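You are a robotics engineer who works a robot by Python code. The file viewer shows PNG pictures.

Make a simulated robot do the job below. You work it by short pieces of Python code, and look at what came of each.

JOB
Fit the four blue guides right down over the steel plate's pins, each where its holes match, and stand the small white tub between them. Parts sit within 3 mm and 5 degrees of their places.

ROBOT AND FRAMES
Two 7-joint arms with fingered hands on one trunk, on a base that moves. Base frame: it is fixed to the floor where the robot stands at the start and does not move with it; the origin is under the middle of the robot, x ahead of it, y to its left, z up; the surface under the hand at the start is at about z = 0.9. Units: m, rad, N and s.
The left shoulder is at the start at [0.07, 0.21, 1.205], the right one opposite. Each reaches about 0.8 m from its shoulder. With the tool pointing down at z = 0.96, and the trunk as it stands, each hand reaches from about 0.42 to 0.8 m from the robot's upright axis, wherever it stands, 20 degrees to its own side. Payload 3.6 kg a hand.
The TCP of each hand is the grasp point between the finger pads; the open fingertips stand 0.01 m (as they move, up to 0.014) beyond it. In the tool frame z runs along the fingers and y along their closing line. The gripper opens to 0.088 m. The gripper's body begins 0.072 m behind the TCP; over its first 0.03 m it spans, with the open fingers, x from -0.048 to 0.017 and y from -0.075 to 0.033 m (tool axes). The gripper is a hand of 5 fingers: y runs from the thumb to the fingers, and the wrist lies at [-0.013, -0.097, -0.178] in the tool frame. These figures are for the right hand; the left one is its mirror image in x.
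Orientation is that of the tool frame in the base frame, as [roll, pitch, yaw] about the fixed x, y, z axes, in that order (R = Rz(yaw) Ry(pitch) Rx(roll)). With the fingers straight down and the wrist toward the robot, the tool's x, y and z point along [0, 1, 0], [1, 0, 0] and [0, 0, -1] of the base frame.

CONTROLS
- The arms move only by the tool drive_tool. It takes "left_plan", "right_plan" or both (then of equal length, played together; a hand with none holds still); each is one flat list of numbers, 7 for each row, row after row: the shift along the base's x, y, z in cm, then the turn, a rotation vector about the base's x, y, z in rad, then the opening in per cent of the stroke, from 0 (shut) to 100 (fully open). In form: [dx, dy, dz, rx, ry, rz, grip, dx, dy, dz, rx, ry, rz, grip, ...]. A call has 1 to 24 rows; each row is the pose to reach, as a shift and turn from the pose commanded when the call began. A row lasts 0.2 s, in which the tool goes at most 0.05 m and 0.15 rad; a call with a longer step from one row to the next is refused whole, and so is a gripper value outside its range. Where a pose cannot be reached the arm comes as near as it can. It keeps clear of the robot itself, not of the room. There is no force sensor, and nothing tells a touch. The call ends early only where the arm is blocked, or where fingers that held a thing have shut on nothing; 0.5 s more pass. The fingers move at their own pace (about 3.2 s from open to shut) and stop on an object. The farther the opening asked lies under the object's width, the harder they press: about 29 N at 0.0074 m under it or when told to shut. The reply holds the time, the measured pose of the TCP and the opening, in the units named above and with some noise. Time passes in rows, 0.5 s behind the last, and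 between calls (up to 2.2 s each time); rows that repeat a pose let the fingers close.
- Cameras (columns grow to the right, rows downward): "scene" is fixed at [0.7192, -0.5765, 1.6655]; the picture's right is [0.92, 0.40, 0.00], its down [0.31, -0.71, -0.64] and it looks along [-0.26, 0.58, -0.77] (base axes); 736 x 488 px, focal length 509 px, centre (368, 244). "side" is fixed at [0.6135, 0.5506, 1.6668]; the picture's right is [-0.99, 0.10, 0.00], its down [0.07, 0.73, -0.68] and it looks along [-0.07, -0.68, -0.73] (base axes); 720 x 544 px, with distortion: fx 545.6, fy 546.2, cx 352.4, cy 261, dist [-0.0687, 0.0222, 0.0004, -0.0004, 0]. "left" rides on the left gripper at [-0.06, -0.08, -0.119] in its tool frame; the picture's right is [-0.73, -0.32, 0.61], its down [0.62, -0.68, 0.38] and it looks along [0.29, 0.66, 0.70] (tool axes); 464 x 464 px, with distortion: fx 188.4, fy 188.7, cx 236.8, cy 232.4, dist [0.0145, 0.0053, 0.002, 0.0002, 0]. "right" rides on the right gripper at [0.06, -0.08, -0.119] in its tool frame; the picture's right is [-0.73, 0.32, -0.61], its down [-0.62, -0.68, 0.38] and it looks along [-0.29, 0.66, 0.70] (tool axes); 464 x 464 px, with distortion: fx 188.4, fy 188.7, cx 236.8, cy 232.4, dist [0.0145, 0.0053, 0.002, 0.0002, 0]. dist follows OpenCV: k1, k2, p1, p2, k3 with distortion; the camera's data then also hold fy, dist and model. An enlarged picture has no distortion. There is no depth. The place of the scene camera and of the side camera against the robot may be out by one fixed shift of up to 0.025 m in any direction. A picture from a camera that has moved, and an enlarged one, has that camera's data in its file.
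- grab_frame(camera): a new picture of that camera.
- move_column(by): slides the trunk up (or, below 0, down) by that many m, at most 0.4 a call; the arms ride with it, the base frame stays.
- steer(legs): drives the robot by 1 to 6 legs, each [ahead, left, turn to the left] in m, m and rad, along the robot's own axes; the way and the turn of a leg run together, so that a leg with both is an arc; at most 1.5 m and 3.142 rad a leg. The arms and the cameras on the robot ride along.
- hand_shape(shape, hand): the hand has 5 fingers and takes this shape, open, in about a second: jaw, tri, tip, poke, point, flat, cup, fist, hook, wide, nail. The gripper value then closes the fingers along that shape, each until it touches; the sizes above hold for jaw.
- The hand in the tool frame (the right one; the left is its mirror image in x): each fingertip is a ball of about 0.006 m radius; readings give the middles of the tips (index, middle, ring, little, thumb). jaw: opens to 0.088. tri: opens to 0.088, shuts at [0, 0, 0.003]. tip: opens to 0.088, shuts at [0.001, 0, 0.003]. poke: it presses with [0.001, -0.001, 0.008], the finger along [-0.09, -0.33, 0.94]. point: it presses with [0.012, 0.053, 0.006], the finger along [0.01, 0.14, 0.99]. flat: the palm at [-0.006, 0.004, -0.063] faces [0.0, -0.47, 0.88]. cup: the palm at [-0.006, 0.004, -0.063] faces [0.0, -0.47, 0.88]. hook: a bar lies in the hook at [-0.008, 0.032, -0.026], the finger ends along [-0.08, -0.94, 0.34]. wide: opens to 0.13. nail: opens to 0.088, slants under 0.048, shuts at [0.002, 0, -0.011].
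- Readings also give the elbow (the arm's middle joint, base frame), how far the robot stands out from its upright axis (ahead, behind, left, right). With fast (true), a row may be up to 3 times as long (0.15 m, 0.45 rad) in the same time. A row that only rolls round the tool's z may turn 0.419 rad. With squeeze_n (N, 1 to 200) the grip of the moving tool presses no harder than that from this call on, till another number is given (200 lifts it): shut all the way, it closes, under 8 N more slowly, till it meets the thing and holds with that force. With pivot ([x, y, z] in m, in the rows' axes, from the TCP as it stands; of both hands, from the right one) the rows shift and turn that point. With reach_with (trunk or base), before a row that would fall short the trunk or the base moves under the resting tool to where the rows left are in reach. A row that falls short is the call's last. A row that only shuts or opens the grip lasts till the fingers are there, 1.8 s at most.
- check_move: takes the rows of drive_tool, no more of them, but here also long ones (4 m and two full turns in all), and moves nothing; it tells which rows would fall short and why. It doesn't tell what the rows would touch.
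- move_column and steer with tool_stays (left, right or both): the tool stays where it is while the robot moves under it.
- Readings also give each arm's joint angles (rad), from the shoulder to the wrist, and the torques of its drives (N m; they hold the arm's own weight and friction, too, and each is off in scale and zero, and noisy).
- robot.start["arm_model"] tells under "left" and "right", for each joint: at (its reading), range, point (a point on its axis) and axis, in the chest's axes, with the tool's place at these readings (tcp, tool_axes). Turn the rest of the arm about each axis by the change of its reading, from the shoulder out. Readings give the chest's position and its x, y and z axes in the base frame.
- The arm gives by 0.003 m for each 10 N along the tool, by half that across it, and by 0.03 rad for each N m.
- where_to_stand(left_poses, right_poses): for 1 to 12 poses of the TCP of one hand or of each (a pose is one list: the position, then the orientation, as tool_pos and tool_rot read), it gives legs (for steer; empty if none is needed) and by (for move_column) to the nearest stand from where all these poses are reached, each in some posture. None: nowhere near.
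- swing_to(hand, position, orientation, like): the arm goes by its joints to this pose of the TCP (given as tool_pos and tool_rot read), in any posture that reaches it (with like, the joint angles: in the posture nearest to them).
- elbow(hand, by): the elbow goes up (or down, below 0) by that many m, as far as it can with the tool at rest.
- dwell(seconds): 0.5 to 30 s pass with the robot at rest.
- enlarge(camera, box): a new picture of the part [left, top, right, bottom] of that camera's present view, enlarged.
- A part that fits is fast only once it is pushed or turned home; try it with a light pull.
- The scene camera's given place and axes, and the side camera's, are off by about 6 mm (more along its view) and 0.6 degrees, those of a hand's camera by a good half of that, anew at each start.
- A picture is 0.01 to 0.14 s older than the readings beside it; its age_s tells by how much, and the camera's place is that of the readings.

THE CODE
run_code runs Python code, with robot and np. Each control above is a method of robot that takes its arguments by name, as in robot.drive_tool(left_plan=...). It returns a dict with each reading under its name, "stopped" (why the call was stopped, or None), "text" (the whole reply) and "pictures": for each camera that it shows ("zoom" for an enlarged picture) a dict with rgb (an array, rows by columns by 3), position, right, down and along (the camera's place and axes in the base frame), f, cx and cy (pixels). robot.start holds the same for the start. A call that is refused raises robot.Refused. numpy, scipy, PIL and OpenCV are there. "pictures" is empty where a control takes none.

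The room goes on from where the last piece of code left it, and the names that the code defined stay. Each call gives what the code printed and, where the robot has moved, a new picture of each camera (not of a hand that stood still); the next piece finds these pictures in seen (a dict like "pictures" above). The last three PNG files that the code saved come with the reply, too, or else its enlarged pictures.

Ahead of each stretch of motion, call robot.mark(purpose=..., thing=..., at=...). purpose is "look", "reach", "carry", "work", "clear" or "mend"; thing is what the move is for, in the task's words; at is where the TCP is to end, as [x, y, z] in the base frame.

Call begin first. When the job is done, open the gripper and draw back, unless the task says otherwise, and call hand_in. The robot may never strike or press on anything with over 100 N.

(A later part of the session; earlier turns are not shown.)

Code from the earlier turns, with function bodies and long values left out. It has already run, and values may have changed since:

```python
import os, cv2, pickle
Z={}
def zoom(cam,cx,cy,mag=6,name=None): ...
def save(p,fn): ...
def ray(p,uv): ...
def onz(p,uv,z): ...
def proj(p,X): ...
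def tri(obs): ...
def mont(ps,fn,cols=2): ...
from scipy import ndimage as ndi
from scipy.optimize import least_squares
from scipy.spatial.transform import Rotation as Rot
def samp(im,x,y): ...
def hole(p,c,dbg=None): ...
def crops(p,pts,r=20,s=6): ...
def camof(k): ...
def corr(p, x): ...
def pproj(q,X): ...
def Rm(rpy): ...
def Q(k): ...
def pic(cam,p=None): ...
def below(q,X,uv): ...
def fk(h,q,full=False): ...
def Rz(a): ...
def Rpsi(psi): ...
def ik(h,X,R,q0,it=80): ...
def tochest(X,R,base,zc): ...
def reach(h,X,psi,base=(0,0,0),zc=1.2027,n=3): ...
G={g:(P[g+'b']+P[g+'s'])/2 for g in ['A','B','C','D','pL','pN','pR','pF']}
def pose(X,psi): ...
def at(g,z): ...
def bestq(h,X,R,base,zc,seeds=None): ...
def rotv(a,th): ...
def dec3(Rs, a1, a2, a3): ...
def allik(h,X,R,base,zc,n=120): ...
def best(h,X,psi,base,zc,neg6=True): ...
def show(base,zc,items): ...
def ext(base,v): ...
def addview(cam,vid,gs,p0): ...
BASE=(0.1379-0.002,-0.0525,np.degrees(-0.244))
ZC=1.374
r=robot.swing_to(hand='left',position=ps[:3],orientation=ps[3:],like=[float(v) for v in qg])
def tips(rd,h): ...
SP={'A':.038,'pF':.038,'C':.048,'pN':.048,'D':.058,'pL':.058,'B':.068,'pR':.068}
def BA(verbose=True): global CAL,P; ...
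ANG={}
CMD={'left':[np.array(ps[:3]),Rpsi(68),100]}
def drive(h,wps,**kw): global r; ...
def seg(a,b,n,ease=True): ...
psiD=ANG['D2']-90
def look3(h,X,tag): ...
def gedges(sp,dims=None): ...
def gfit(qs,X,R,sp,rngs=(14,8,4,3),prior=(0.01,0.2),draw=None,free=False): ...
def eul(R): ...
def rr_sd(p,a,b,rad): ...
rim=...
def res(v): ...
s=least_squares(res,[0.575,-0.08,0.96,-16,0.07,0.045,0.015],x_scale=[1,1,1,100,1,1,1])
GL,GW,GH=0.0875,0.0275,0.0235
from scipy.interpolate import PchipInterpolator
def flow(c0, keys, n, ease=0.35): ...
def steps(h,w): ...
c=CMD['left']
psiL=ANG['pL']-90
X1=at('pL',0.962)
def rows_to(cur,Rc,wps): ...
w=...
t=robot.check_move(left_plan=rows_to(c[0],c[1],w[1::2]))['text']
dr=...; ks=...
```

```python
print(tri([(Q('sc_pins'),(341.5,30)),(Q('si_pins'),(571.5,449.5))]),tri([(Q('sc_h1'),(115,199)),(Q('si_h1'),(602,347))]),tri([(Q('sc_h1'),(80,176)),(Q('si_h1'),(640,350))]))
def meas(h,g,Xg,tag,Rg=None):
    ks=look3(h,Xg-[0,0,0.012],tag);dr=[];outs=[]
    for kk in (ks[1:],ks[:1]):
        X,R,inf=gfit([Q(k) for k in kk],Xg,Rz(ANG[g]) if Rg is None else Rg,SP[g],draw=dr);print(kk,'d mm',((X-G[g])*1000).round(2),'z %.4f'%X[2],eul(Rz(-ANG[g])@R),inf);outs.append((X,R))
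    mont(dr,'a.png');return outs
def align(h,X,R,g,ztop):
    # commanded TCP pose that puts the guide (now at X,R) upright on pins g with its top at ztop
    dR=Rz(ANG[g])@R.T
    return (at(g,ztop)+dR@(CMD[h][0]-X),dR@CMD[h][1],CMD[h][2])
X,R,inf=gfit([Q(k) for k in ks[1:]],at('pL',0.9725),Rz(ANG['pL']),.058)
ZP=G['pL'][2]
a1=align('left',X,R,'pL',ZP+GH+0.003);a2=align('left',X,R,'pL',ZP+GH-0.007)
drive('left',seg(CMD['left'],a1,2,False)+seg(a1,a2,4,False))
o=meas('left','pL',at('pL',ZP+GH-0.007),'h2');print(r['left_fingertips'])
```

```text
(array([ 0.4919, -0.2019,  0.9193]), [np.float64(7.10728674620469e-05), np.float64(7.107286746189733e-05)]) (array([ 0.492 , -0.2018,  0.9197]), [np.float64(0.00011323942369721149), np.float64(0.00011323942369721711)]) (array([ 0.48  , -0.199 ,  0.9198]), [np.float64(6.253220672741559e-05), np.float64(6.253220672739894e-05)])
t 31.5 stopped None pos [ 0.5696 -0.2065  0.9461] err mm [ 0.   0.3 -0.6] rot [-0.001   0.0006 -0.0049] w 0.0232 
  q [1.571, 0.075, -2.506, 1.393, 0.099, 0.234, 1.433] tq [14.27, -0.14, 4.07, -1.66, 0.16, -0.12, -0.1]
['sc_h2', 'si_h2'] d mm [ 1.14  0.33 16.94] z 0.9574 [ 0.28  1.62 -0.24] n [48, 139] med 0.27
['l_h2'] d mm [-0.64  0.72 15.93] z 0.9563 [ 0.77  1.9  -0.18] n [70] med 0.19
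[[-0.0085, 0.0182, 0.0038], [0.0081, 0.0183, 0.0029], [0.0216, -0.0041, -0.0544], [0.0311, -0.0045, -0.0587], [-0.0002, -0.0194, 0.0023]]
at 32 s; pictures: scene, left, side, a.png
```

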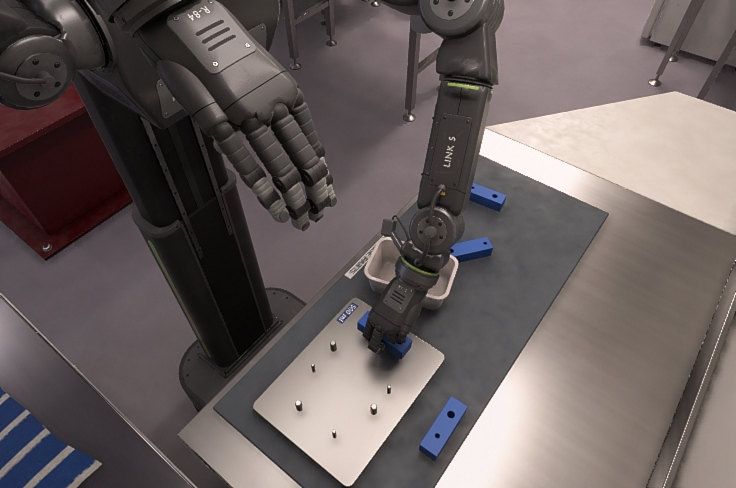

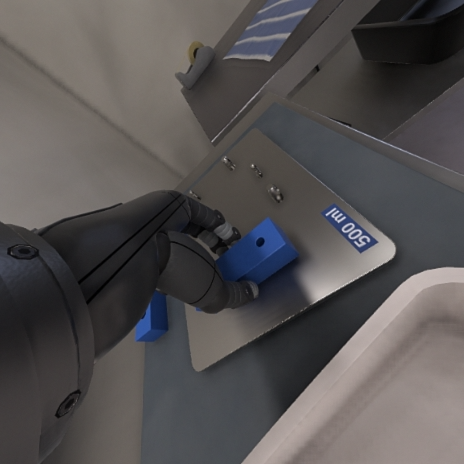

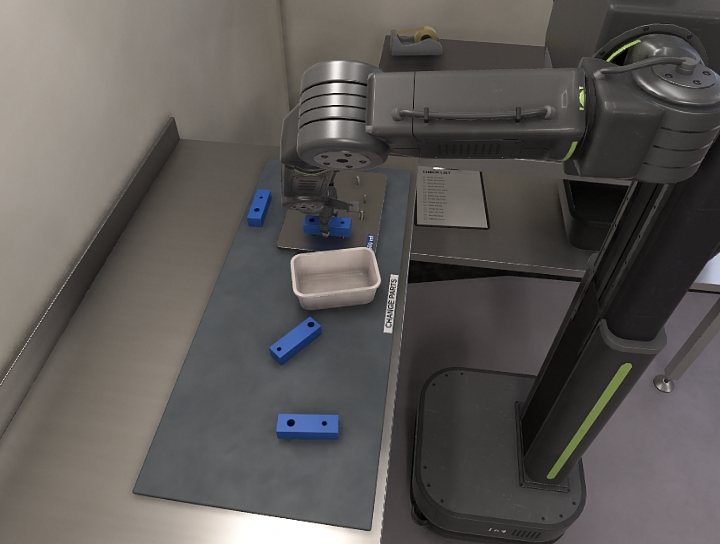

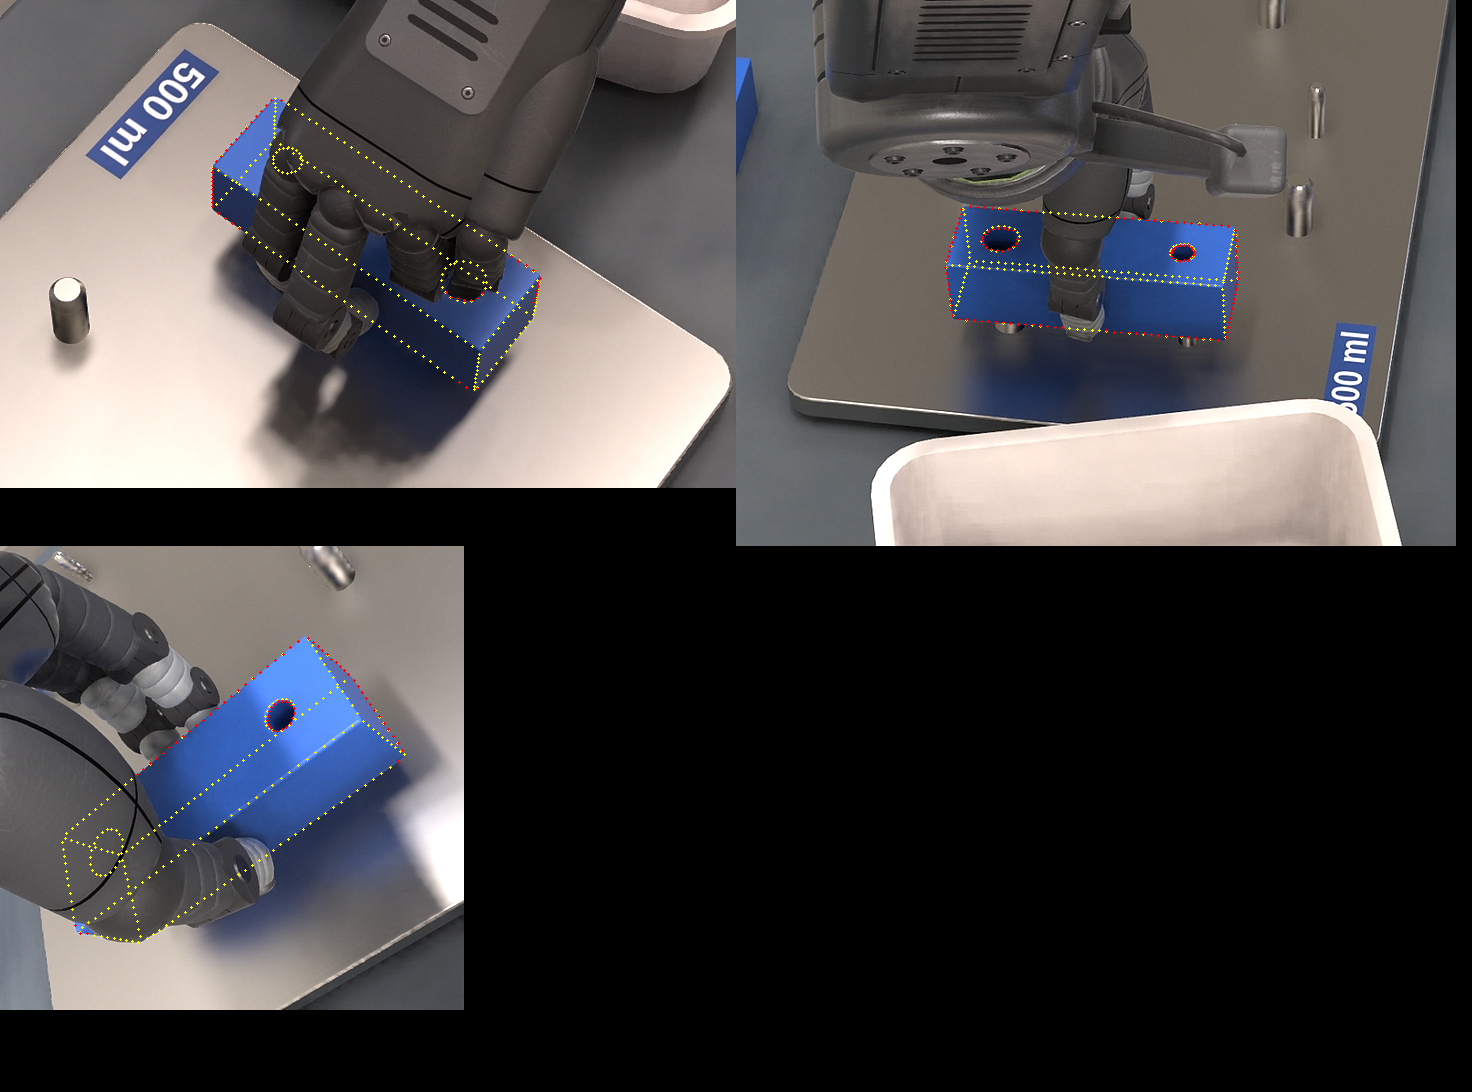

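```python
ZPL=0.9197
c=CMD['left']
tgt=(c[0]+[-0.0007,-0.0002,-(0.9574-(ZPL+GH))-0.002],c[1],0)
robot.mark(purpose='work',thing='blue guide (58 mm holes)',at=[float(v) for v in tgt[0]])
drive('left',seg(c,tgt,4,False))
o=meas('left','pL',at('pL',ZPL+GH),'h3');print(r['left_fingertips'])
```

```text
t 32.8 stopped None pos [ 0.569  -0.2068  0.9329] err mm [0.1 0.2 2.4] rot [-0.001   0.0006 -0.0049] w 0.0231 
  q [1.513, 0.084, -2.477, 1.347, -0.012, 0.237, 1.499] tq [12.64, -0.31, 3.65, -0.5, 0.03, 0.15, 0.05]
['sc_h3', 'si_h3'] d mm [0.32 0.21 2.57] z 0.9430 [-0.84  0.22  0.68] n [49, 105] med 0.44
['l_h3'] d mm [0.3  0.39 3.17] z 0.9436 [-0.08  0.17  0.65] n [76] med 0.21
[[-0.0085, 0.0182, 0.0038], [0.0081, 0.0183, 0.0029], [0.0216, -0.0041, -0.0544], [0.0311, -0.0045, -0.0587], [0.0001, -0.019, 0.0034]]
at 33 s; pictures: scene, left, side, a.png
```

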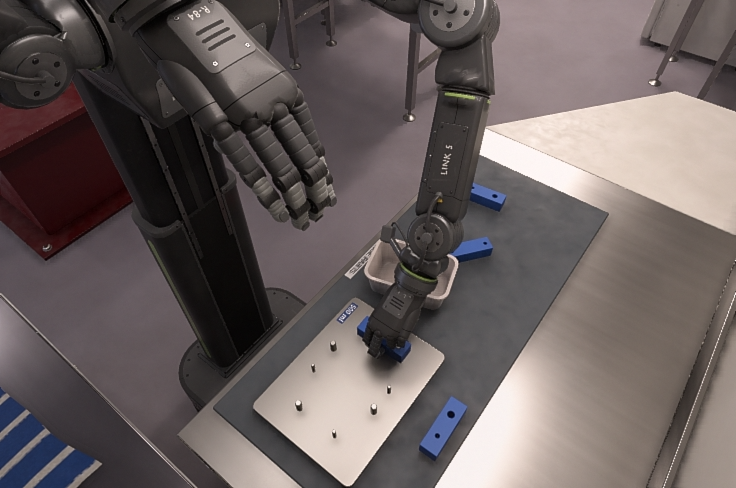

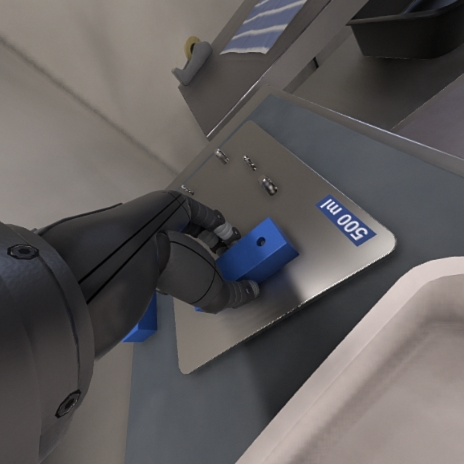

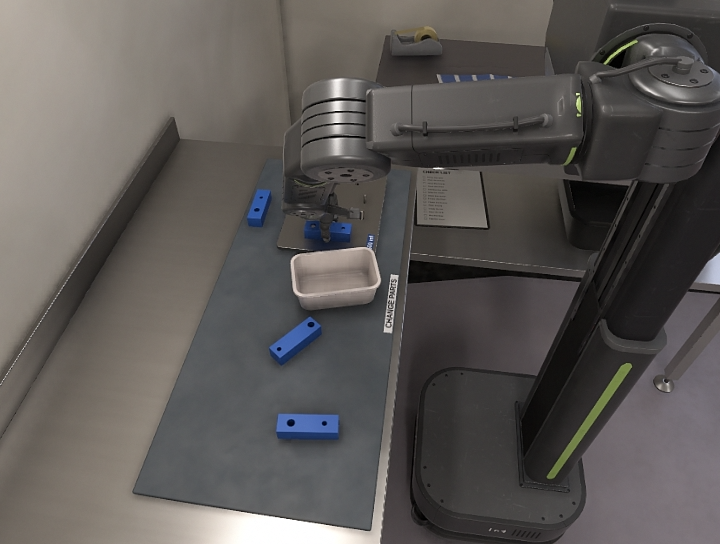

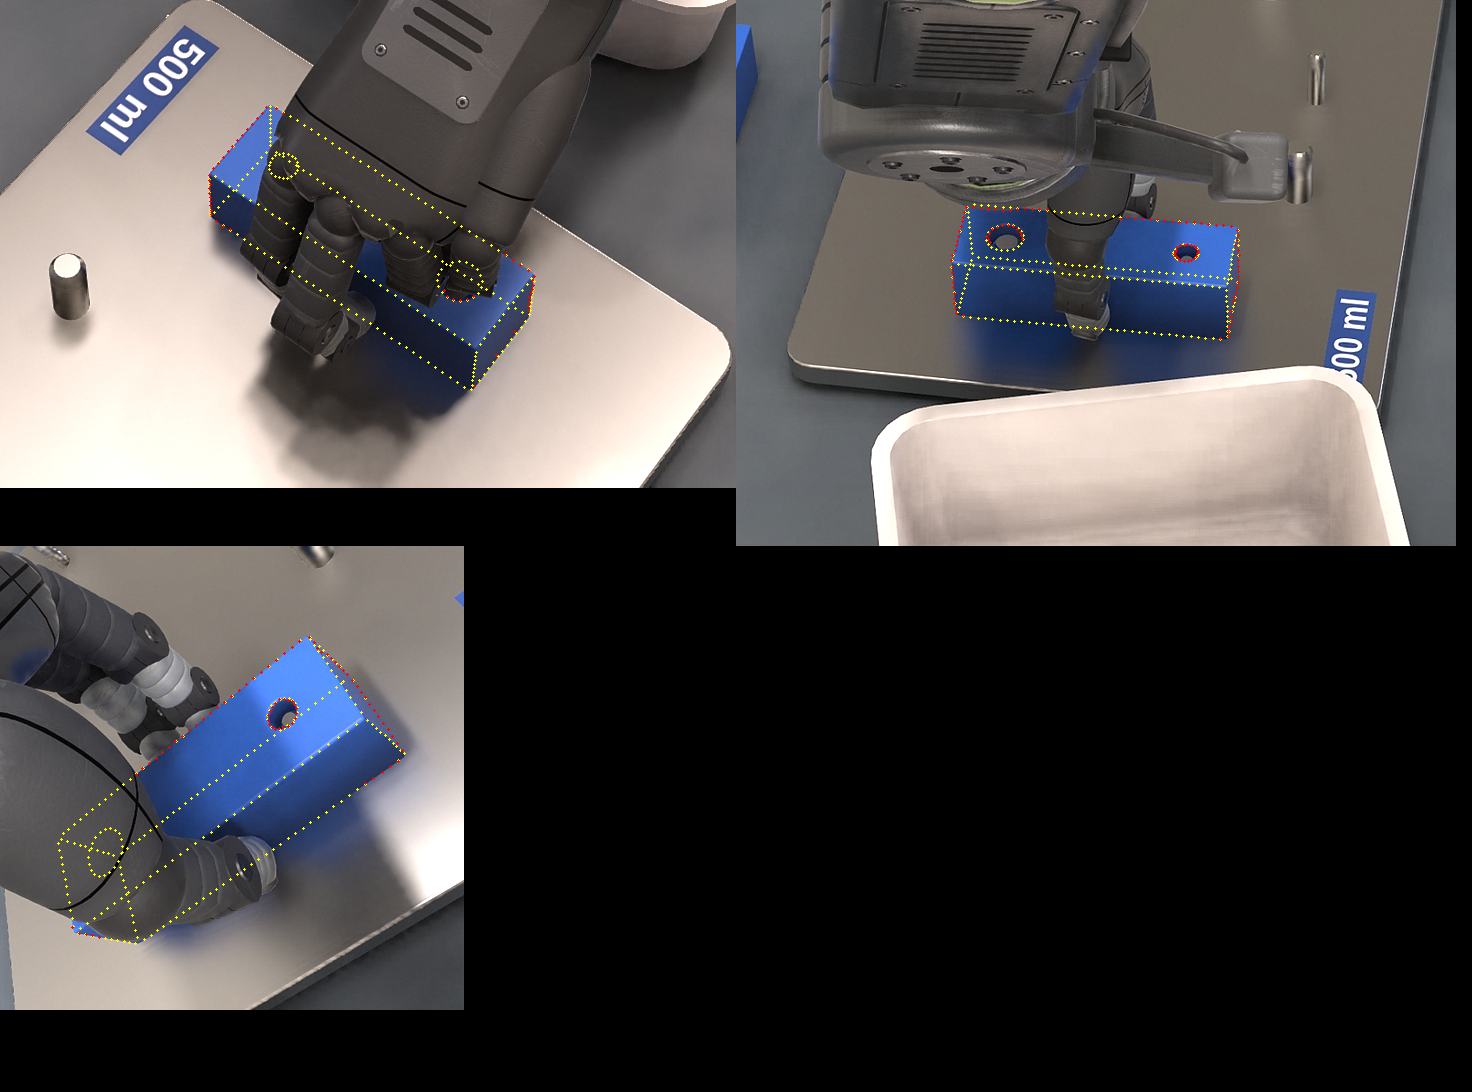

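```python
c=CMD['left']
def cyc(h,c,psi0,g,pg,pp,pz):
    w=[(c[0]+[0,0,0.07],c[1],50)]
    for s_ in (.25,.5,.75,1): w.append((np.r_[c[0][:2]*(1-s_)+G[g][:2]*s_,1.0],Rpsi(psi0*(1-s_)+pg*s_),50))
    w+=[(at(g,0.9215),Rpsi(pg),50),(at(g,0.99),Rpsi(pg),50)]
    for s_ in (.25,.5,.75,1): w.append((np.r_[G[g][:2]*(1-s_)+G[pp][:2]*s_,1.0],Rpsi(pg*(1-s_)+pz*s_),50))
    w+=[(at(pp,0.96),Rpsi(pz),50),(at(pp,0.93),Rpsi(pz),50)]
    print(g,robot.check_move(**{h+'_plan':rows_to(c[0],c[1],w)})['text'].split('\n')[0])
cyc('left',c,psiL,'B',ANG['B']+90,'pR',ANG['pR']-270)
cyc('left',c,psiL,'C',ANG['C']-90,'pN',ANG['pN']-90)
print(r['chest position'],r['trunk travel left (down, up)'])
show(BASE,ZC,[('left','B',0.9215,-51),('left','pR',0.93,-104),('left','C',0.9215,-97),('left','pN',0.93,-14),('left','pN',1.0,-14)])
```

```text
B every row is in reach
C left hand would fall short: row 10, 11, 12, 13 (row 10: joint 5, 6, 7 at its end (1 is at the shoulder); short by 0.081 m and 0.244 rad; another posture of the arm reaches the last pose; with reach_with the robot looks for a place from which the rows are in reach)
[0.1389, -0.0539, 1.3744] [-0.91, 0.03]
(0.1359, -0.0525, np.float64(-13.980170201192086)) 1.374
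   left B -51 m 0.78 [ 0.54  0.94 -1.13  1.73  0.81 -0.61  0.2 ] [ 0.18  0.44 -0.17]
   left pR -104 m 0.17 [ 0.99 -0.23 -1.58  0.74  1.54 -0.72 -0.78] [ 0.31  0.11 -0.16]
   left C -97 m 0.57 [ 0.92  1.14 -1.59  1.35  2.26 -0.84 -1.74] [ 0.19  0.48 -0.09]
   left pN -14 m 0.15 [ 1.32 -0.25 -2.26  1.48  0.69 -1.25  2.2 ] [ 0.35  0.11 -0.09]
   left pN -14 m 0.15 [ 1.56 -0.25 -2.22  1.67  0.86 -1.27  2.24] [ 0.36  0.11 -0.02]
at 33 s; pictures: scene, side
```

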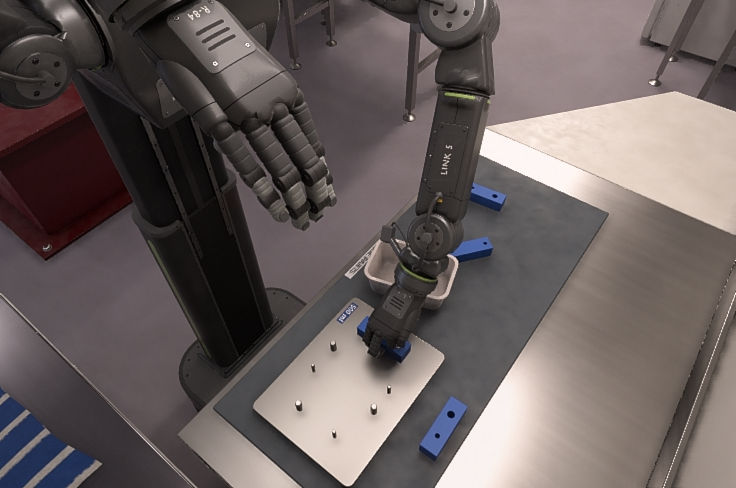

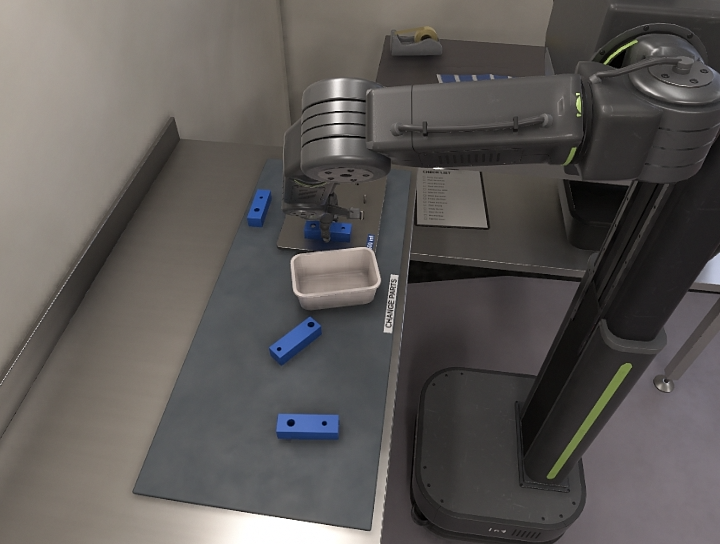

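```python
c=CMD['left']
robot.mark(purpose='clear',thing='blue guide (58 mm holes)',at=[float(v) for v in at('pL',0.99)])
drive('left',[(c[0],c[1],48)])
psiB=ANG['B']+90
robot.mark(purpose='reach',thing='blue guide (68 mm holes)',at=[float(v) for v in at('B',0.9215)])
w=flow((c[0],psiL,48),[(2,at('pL',0.965),psiL,50),(4,at('pL',0.997)+[0.008,0.025,0],psiL+9,52),(7,[0.61,-0.08,1.008],psiL+30,54),(11,at('B',0.992)+[0,-0.008,0],psiB-2,55),(13,at('B',0.955),psiB,53),(16,at('B',0.9215),psiB,50)],16)
steps('left',w)
if drive('left',w):
    drive('left',[(CMD['left'][0],CMD['left'][1],0)],squeeze_n=7);print(r['left_fingertips'])
    o=meas('left','B',G['B'],'i1')
```

```text
t 34.7 stopped None pos [ 0.5696 -0.2081  0.931 ] err mm [ 0.7 -1.1  0.5] rot [-0.001   0.0006 -0.0049] w 0.042 
  q [1.508, 0.082, -2.477, 1.34, -0.012, 0.239, 1.499] tq [14.2, -1.04, 4.26, -0.99, 0.14, 0.08, 0.02]
steps mm [17, 16, 20, 22, 29, 40, 37, 33, 33, 27, 15, 17, 20, 13, 11, 8]
steps rad [0.03, 0.0, 0.05, 0.1, 0.11, 0.13, 0.12, 0.11, 0.11, 0.09, 0.05, 0.02, 0.01, 0.0, 0.0, 0.0]
z [0.948, 0.965, 0.984, 0.997, 1.003, 1.007, 1.008, 1.007, 1.004, 0.998, 0.992, 0.975, 0.955, 0.942, 0.93, 0.921]
t 39.4 stopped None pos [0.6402 0.0323 0.9213] err mm [ 0.6  0.5 -0.2] rot [ 0.0008 -0.0019 -0.004 ] w 0.0436 
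  q [1.337, 0.895, -2.208, 1.742, 0.319, -0.311, 1.173] tq [11.2, -0.14, 4.75, 0.67, -0.06, 0.16, 0.0]
t 41.3 stopped None pos [0.6403 0.0321 0.9212] err mm [ 0.7  0.3 -0.3] rot [ 0.0008 -0.0019 -0.004 ] w 0.0227 
  q [1.337, 0.895, -2.208, 1.74, 0.319, -0.311, 1.173] tq [11.26, 0.43, 4.4, 1.09, -0.05, 0.23, 0.0]
[[-0.0072, 0.0155, 0.0029], [0.0089, 0.0155, 0.0025], [0.0215, -0.0055, -0.0516], [0.0298, -0.0059, -0.0561], [-0.0004, -0.0205, 0.0034]]
['sc_i1', 'si_i1'] d mm [-1.38  1.8   0.22] z 0.9323 [0.84 0.07 0.35] n [67, 65] med 0.26
['l_i1'] d mm [-2.78  0.36 -0.91] z 0.9311 [-0.28  0.    0.34] n [91] med 0.27
at 41 s; pictures: scene, left, side, a.png
```

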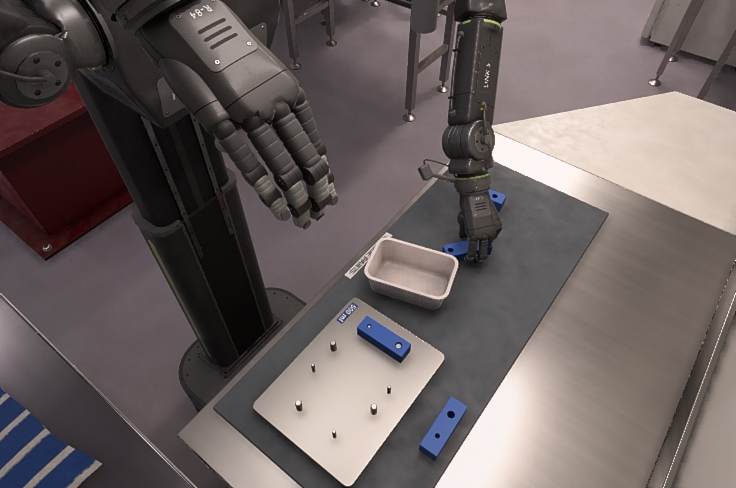

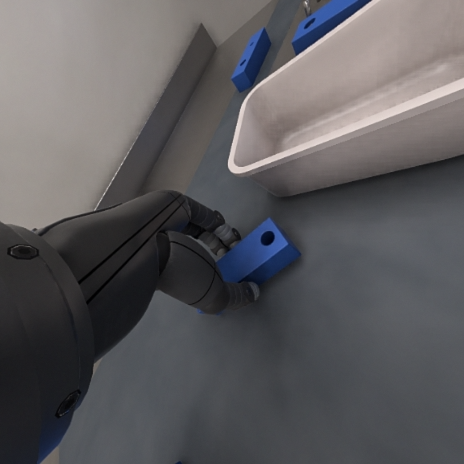

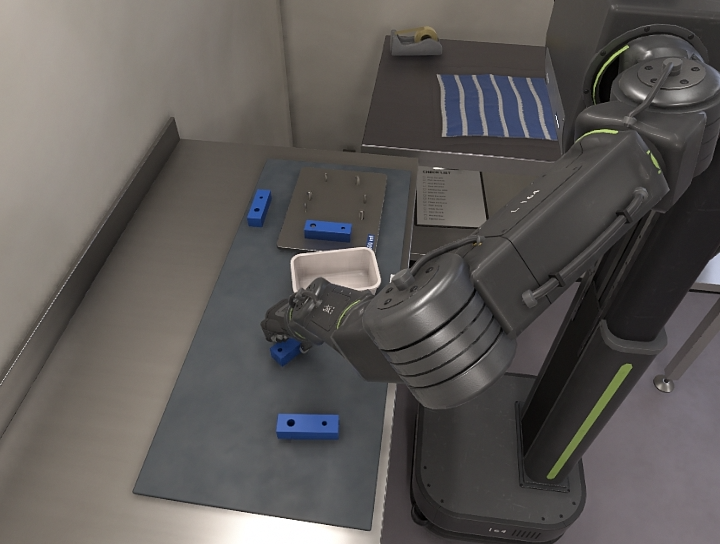

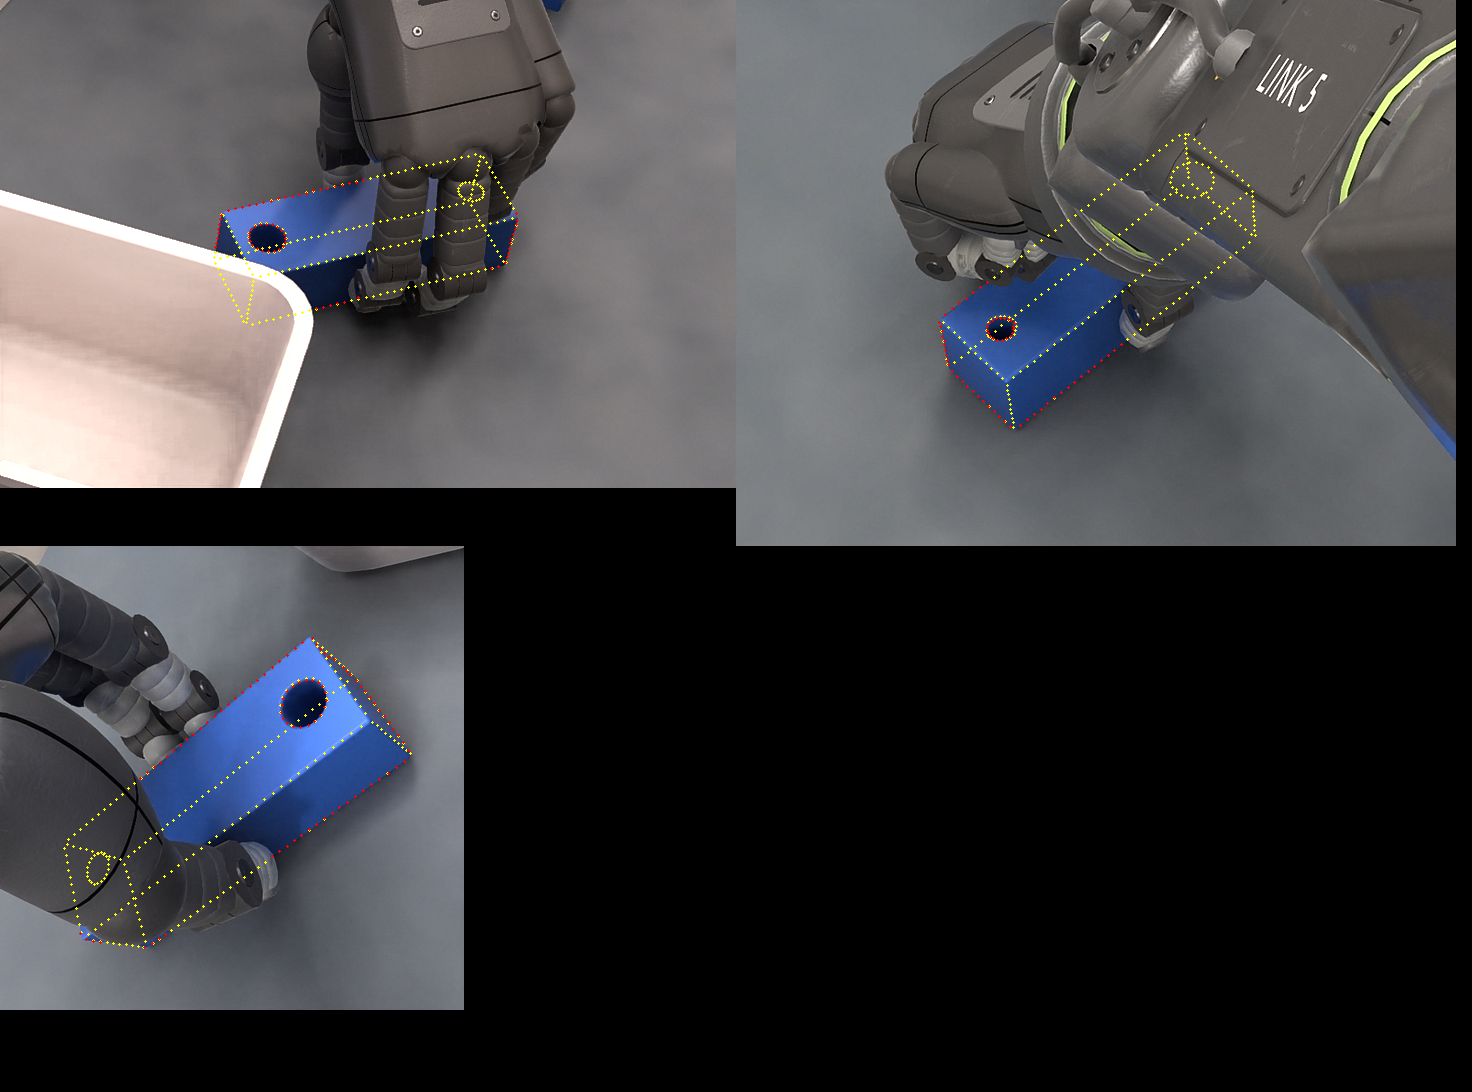

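```python
def psi_of(R): return np.degrees(np.arctan2(R[1,1],R[0,1]))
X,R=o[0];c=CMD['left']
a=align('left',X,Rz(ANG['B']+0.35),'pR',ZP+GH+0.008);psiR=psi_of(a[1]);print(a[0],psiR)
w=flow((c[0],psiB,0),[(2,c[0]+[0,0.002,0.025],psiB,0),(5,c[0]+[-0.003,-0.008,0.078],psiB-6,0),(9,[0.60,-0.12,1.01],psiB-25,0),(15,a[0]+[0.012,0.04,0.033],psiR+4,0),(17,a[0]+[0,0.004,0.014],psiR,0),(19,a[0],psiR,0)],19)
steps('left',w)
t=robot.check_move(left_plan=rows_to(c[0],c[1],w+[(a[0]-[0,0,0.032],a[1],0)]))['text'];print(t)
if t.startswith('every'):
    robot.mark(purpose='carry',thing='blue guide (68 mm holes)',at=[float(v) for v in a[0]-[0,0,0.029]])
    drive('left',w);print(r['left_fingertips'])
    o=meas('left','pR',at('pR',ZP+GH+0.008),'i2')
```

```text
[ 0.5286 -0.3677  0.9612] -104.33607112054565
steps mm [11, 13, 19, 21, 13, 20, 39, 46, 42, 38, 39, 39, 37, 33, 27, 25, 17, 8, 6]
steps rad [0.0, 0.0, 0.02, 0.04, 0.05, 0.06, 0.09, 0.09, 0.09, 0.08, 0.08, 0.08, 0.07, 0.06, 0.05, 0.05, 0.02, 0.0, 0.0]
z [0.933, 0.947, 0.966, 0.987, 0.999, 1.004, 1.007, 1.009, 1.01, 1.009, 1.008, 1.005, 1.002, 0.998, 0.994, 0.986, 0.975, 0.968, 0.961]
every row is in reach
left fingertips at the last pose, as now bent (base frame): [[0.518, -0.382, 0.926], [0.532, -0.385, 0.926], [0.55, -0.367, 0.98], [0.559, -0.369, 0.985], [0.534, -0.348, 0.926]]
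t 46.5 stopped None pos [ 0.5284 -0.3673  0.9621] err mm [-0.2  0.4  0.9] rot [-0.0028 -0.0003 -0.0018] w 0.0221 
  q [1.087, -0.168, -1.663, 0.915, 1.566, -0.712, -0.635] tq [13.57, -3.97, 5.09, 2.47, 0.23, 0.41, -0.01]
[[-0.0072, 0.0155, 0.0029], [0.0072, 0.0164, 0.0028], [0.0215, -0.0044, -0.0536], [0.031, -0.0053, -0.0585], [-0.0004, -0.0205, 0.0034]]
['sc_i2', 'si_i2'] d mm [-0.83  1.06 31.93] z 0.9723 [ 1.53  0.07 -0.53] n [62, 62] med 0.26
['l_i2'] d mm [-0.69  1.7  31.93] z 0.9723 [ 1.05  0.03 -0.12] n [91] med 0.24
at 46 s; pictures: scene, left, side, a.png
```

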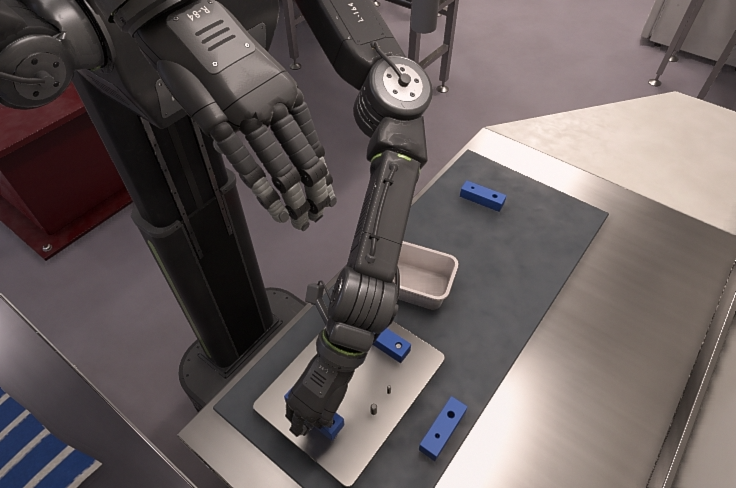

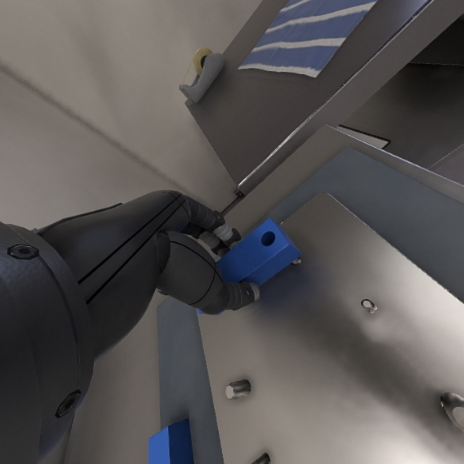

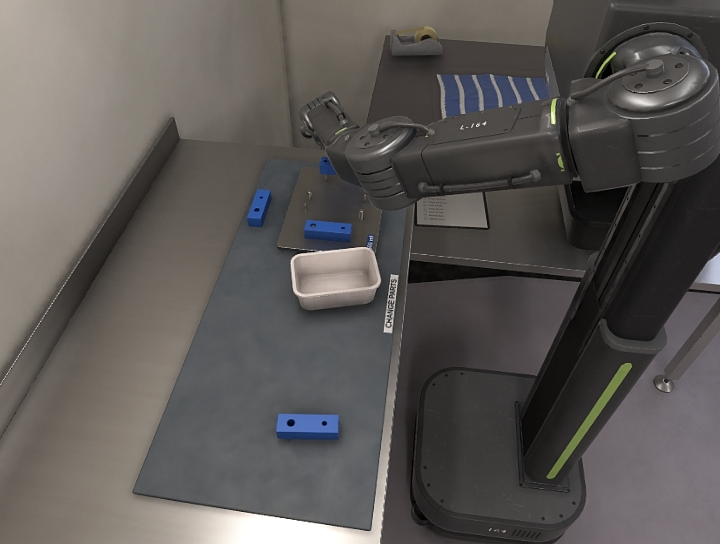

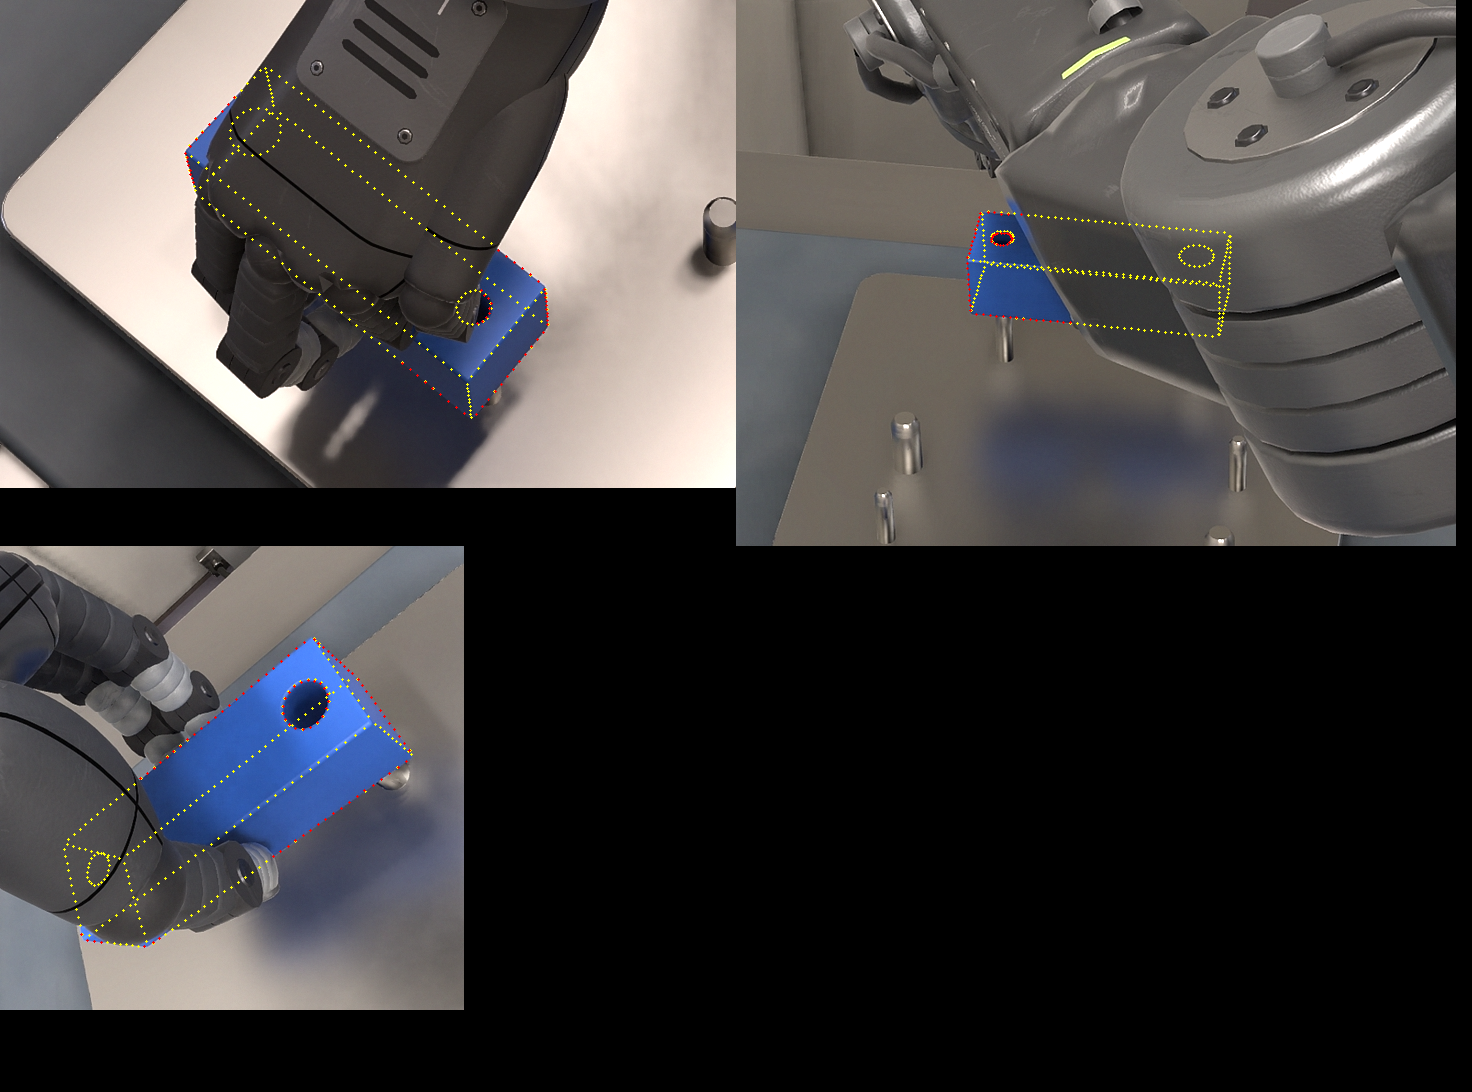

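```python
def fuse(o):
    return o[0][0]*0.85+o[1][0]*0.15,Rot.from_matrix([o[0][1],o[1][1]]).mean().as_matrix()
def engage(h,g,o,tag):
    X,R=fuse(o);e=np.array(r[h+'_tool_pos'])-CMD[h][0];X=X-0.5*e
    a1=align(h,X,R,g,ZP+GH+0.003);a2=align(h,X,R,g,ZP+GH-0.007)
    drive(h,seg(CMD[h],a1,2,False)+seg(a1,a2,4,False));print(r[h+'_fingertips'])
    return meas(h,g,at(g,ZP+GH-0.007),tag)
o=engage('left','pR',o,'i3')
```

```text
t 48.0 stopped None pos [ 0.5302 -0.3691  0.945 ] err mm [ 0.8 -0.7 -1.2] rot [ 0.004  -0.0009  0.0005] w 0.0221 
  q [1.059, -0.211, -1.665, 0.826, 1.566, -0.719, -0.672] tq [12.71, -5.4, 4.46, 1.85, 0.2, 0.47, -0.01]
[[-0.0072, 0.0155, 0.0029], [0.0072, 0.0164, 0.0028], [0.0215, -0.0044, -0.0536], [0.031, -0.0053, -0.0585], [-0.0004, -0.0205, 0.0034]]
['sc_i3', 'si_i3'] d mm [ 0.2   0.18 16.47] z 0.9568 [-0.82  0.03 -0.06] n [53, 73] med 0.26
['l_i3'] d mm [-0.19  1.85 16.31] z 0.9567 [-1.03 -0.08  0.12] n [77] med 0.25
at 48 s; pictures: scene, left, side, a.png
```

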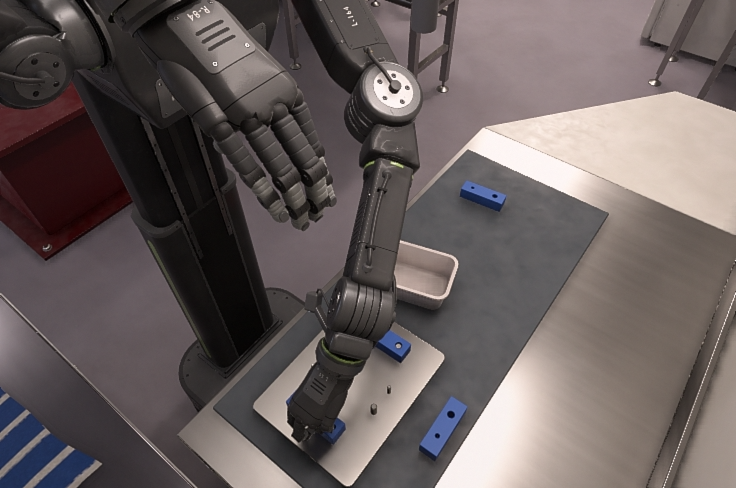

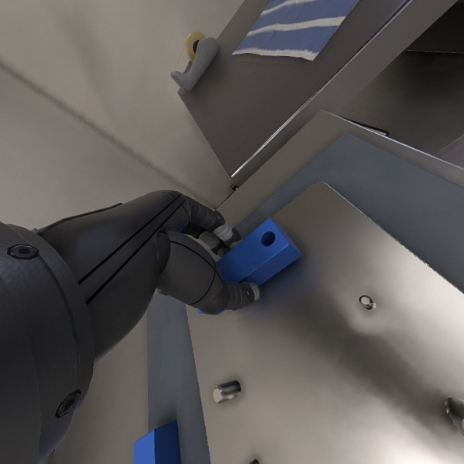

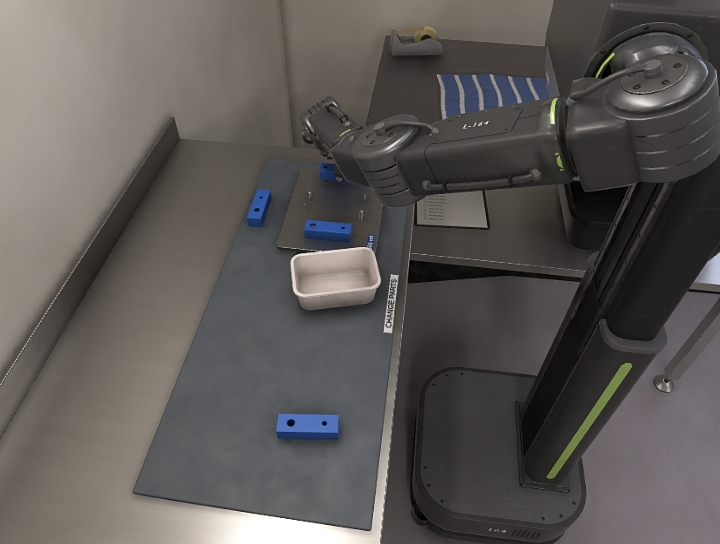

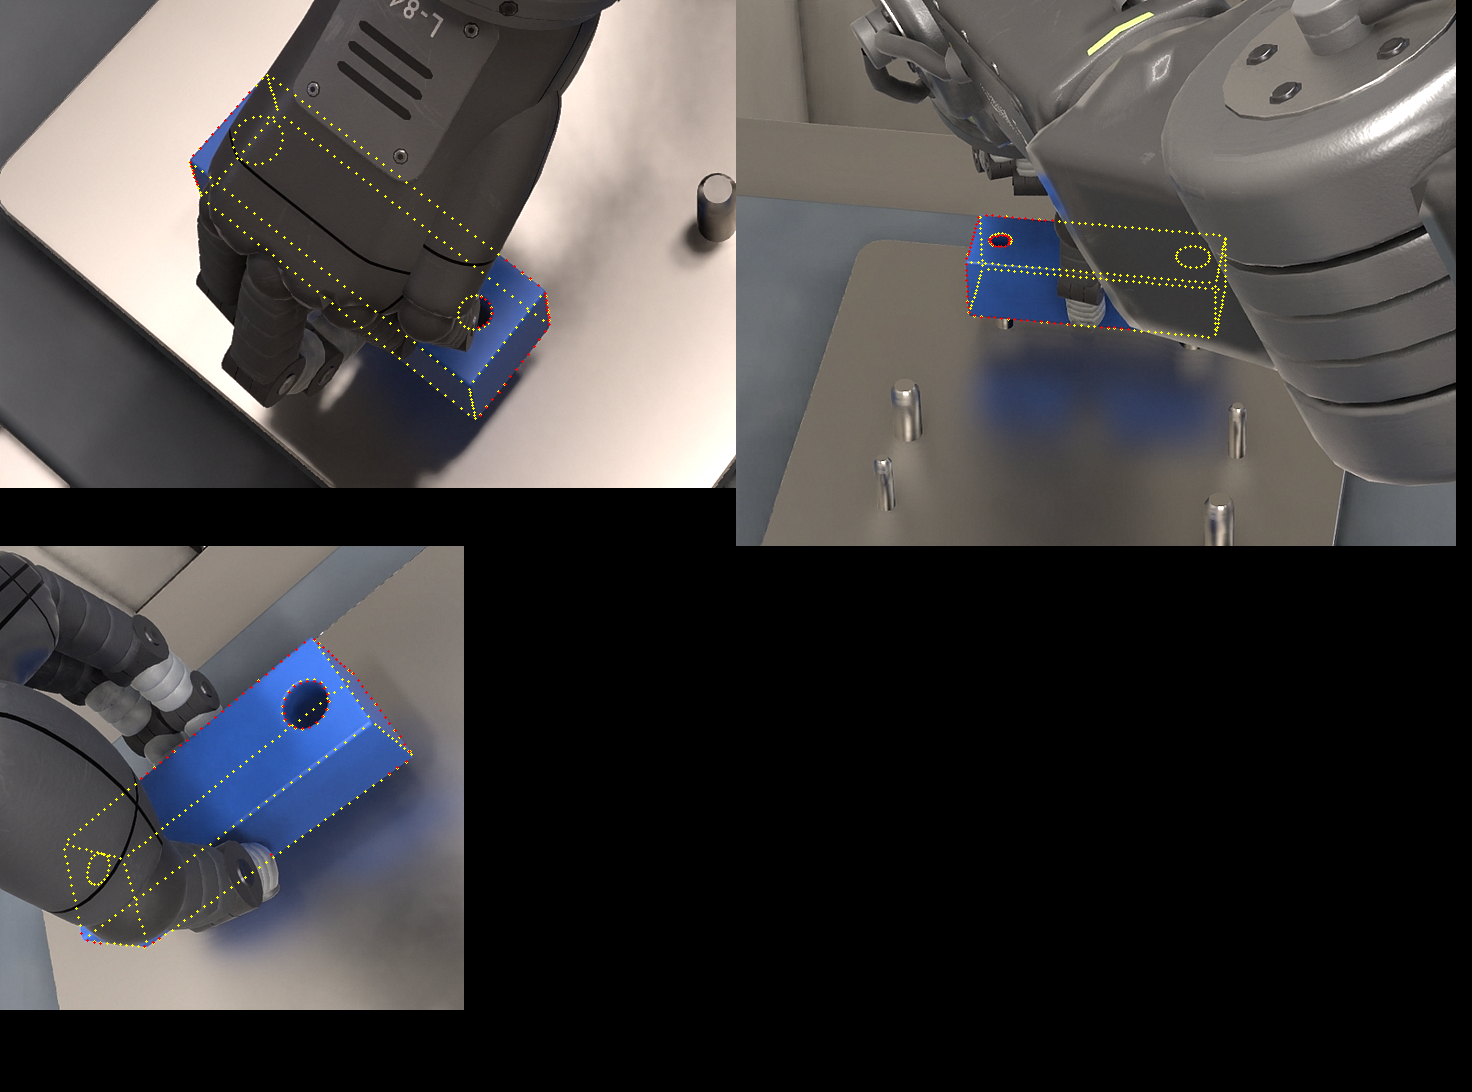

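```python
def seat(h,g,o,tag,thing):
    c=CMD[h];X=o[0][0];d=(G[g]-X)*0.5;d[2]=ZPL+GH-X[2]-0.002
    tgt=(c[0]+d,c[1],0)
    robot.mark(purpose='work',thing=thing,at=[float(v) for v in tgt[0]])
    drive(h,seg(c,tgt,4,False));print(r[h+'_fingertips'])
    return meas(h,g,at(g,ZPL+GH),tag)
o=seat('left','pR',o,'i4','blue guide (68 mm holes)')
```

```text
t 49.4 stopped None pos [ 0.5285 -0.3682  0.9321] err mm [-0.8  0.3  1.6] rot [ 0.0016 -0.0023 -0.0005] w 0.0224 
  q [1.025, -0.239, -1.651, 0.75, 1.578, -0.71, -0.738] tq [11.24, -5.4, 3.97, 1.54, 0.2, 0.17, -0.05]
[[-0.0072, 0.0155, 0.0029], [0.0072, 0.0164, 0.0028], [0.0227, -0.0038, -0.0553], [0.0308, -0.0039, -0.0599], [0.0003, -0.0203, 0.0018]]
['sc_i4', 'si_i4'] d mm [-0.08 -0.31  2.77] z 0.9431 [-0.49  0.21 -0.28] n [52, 55] med 0.35
['l_i4'] d mm [-1.09  1.15  1.99] z 0.9424 [-0.7  -0.04  0.05] n [70] med 0.24
at 49 s; pictures: scene, left, side, a.png
```

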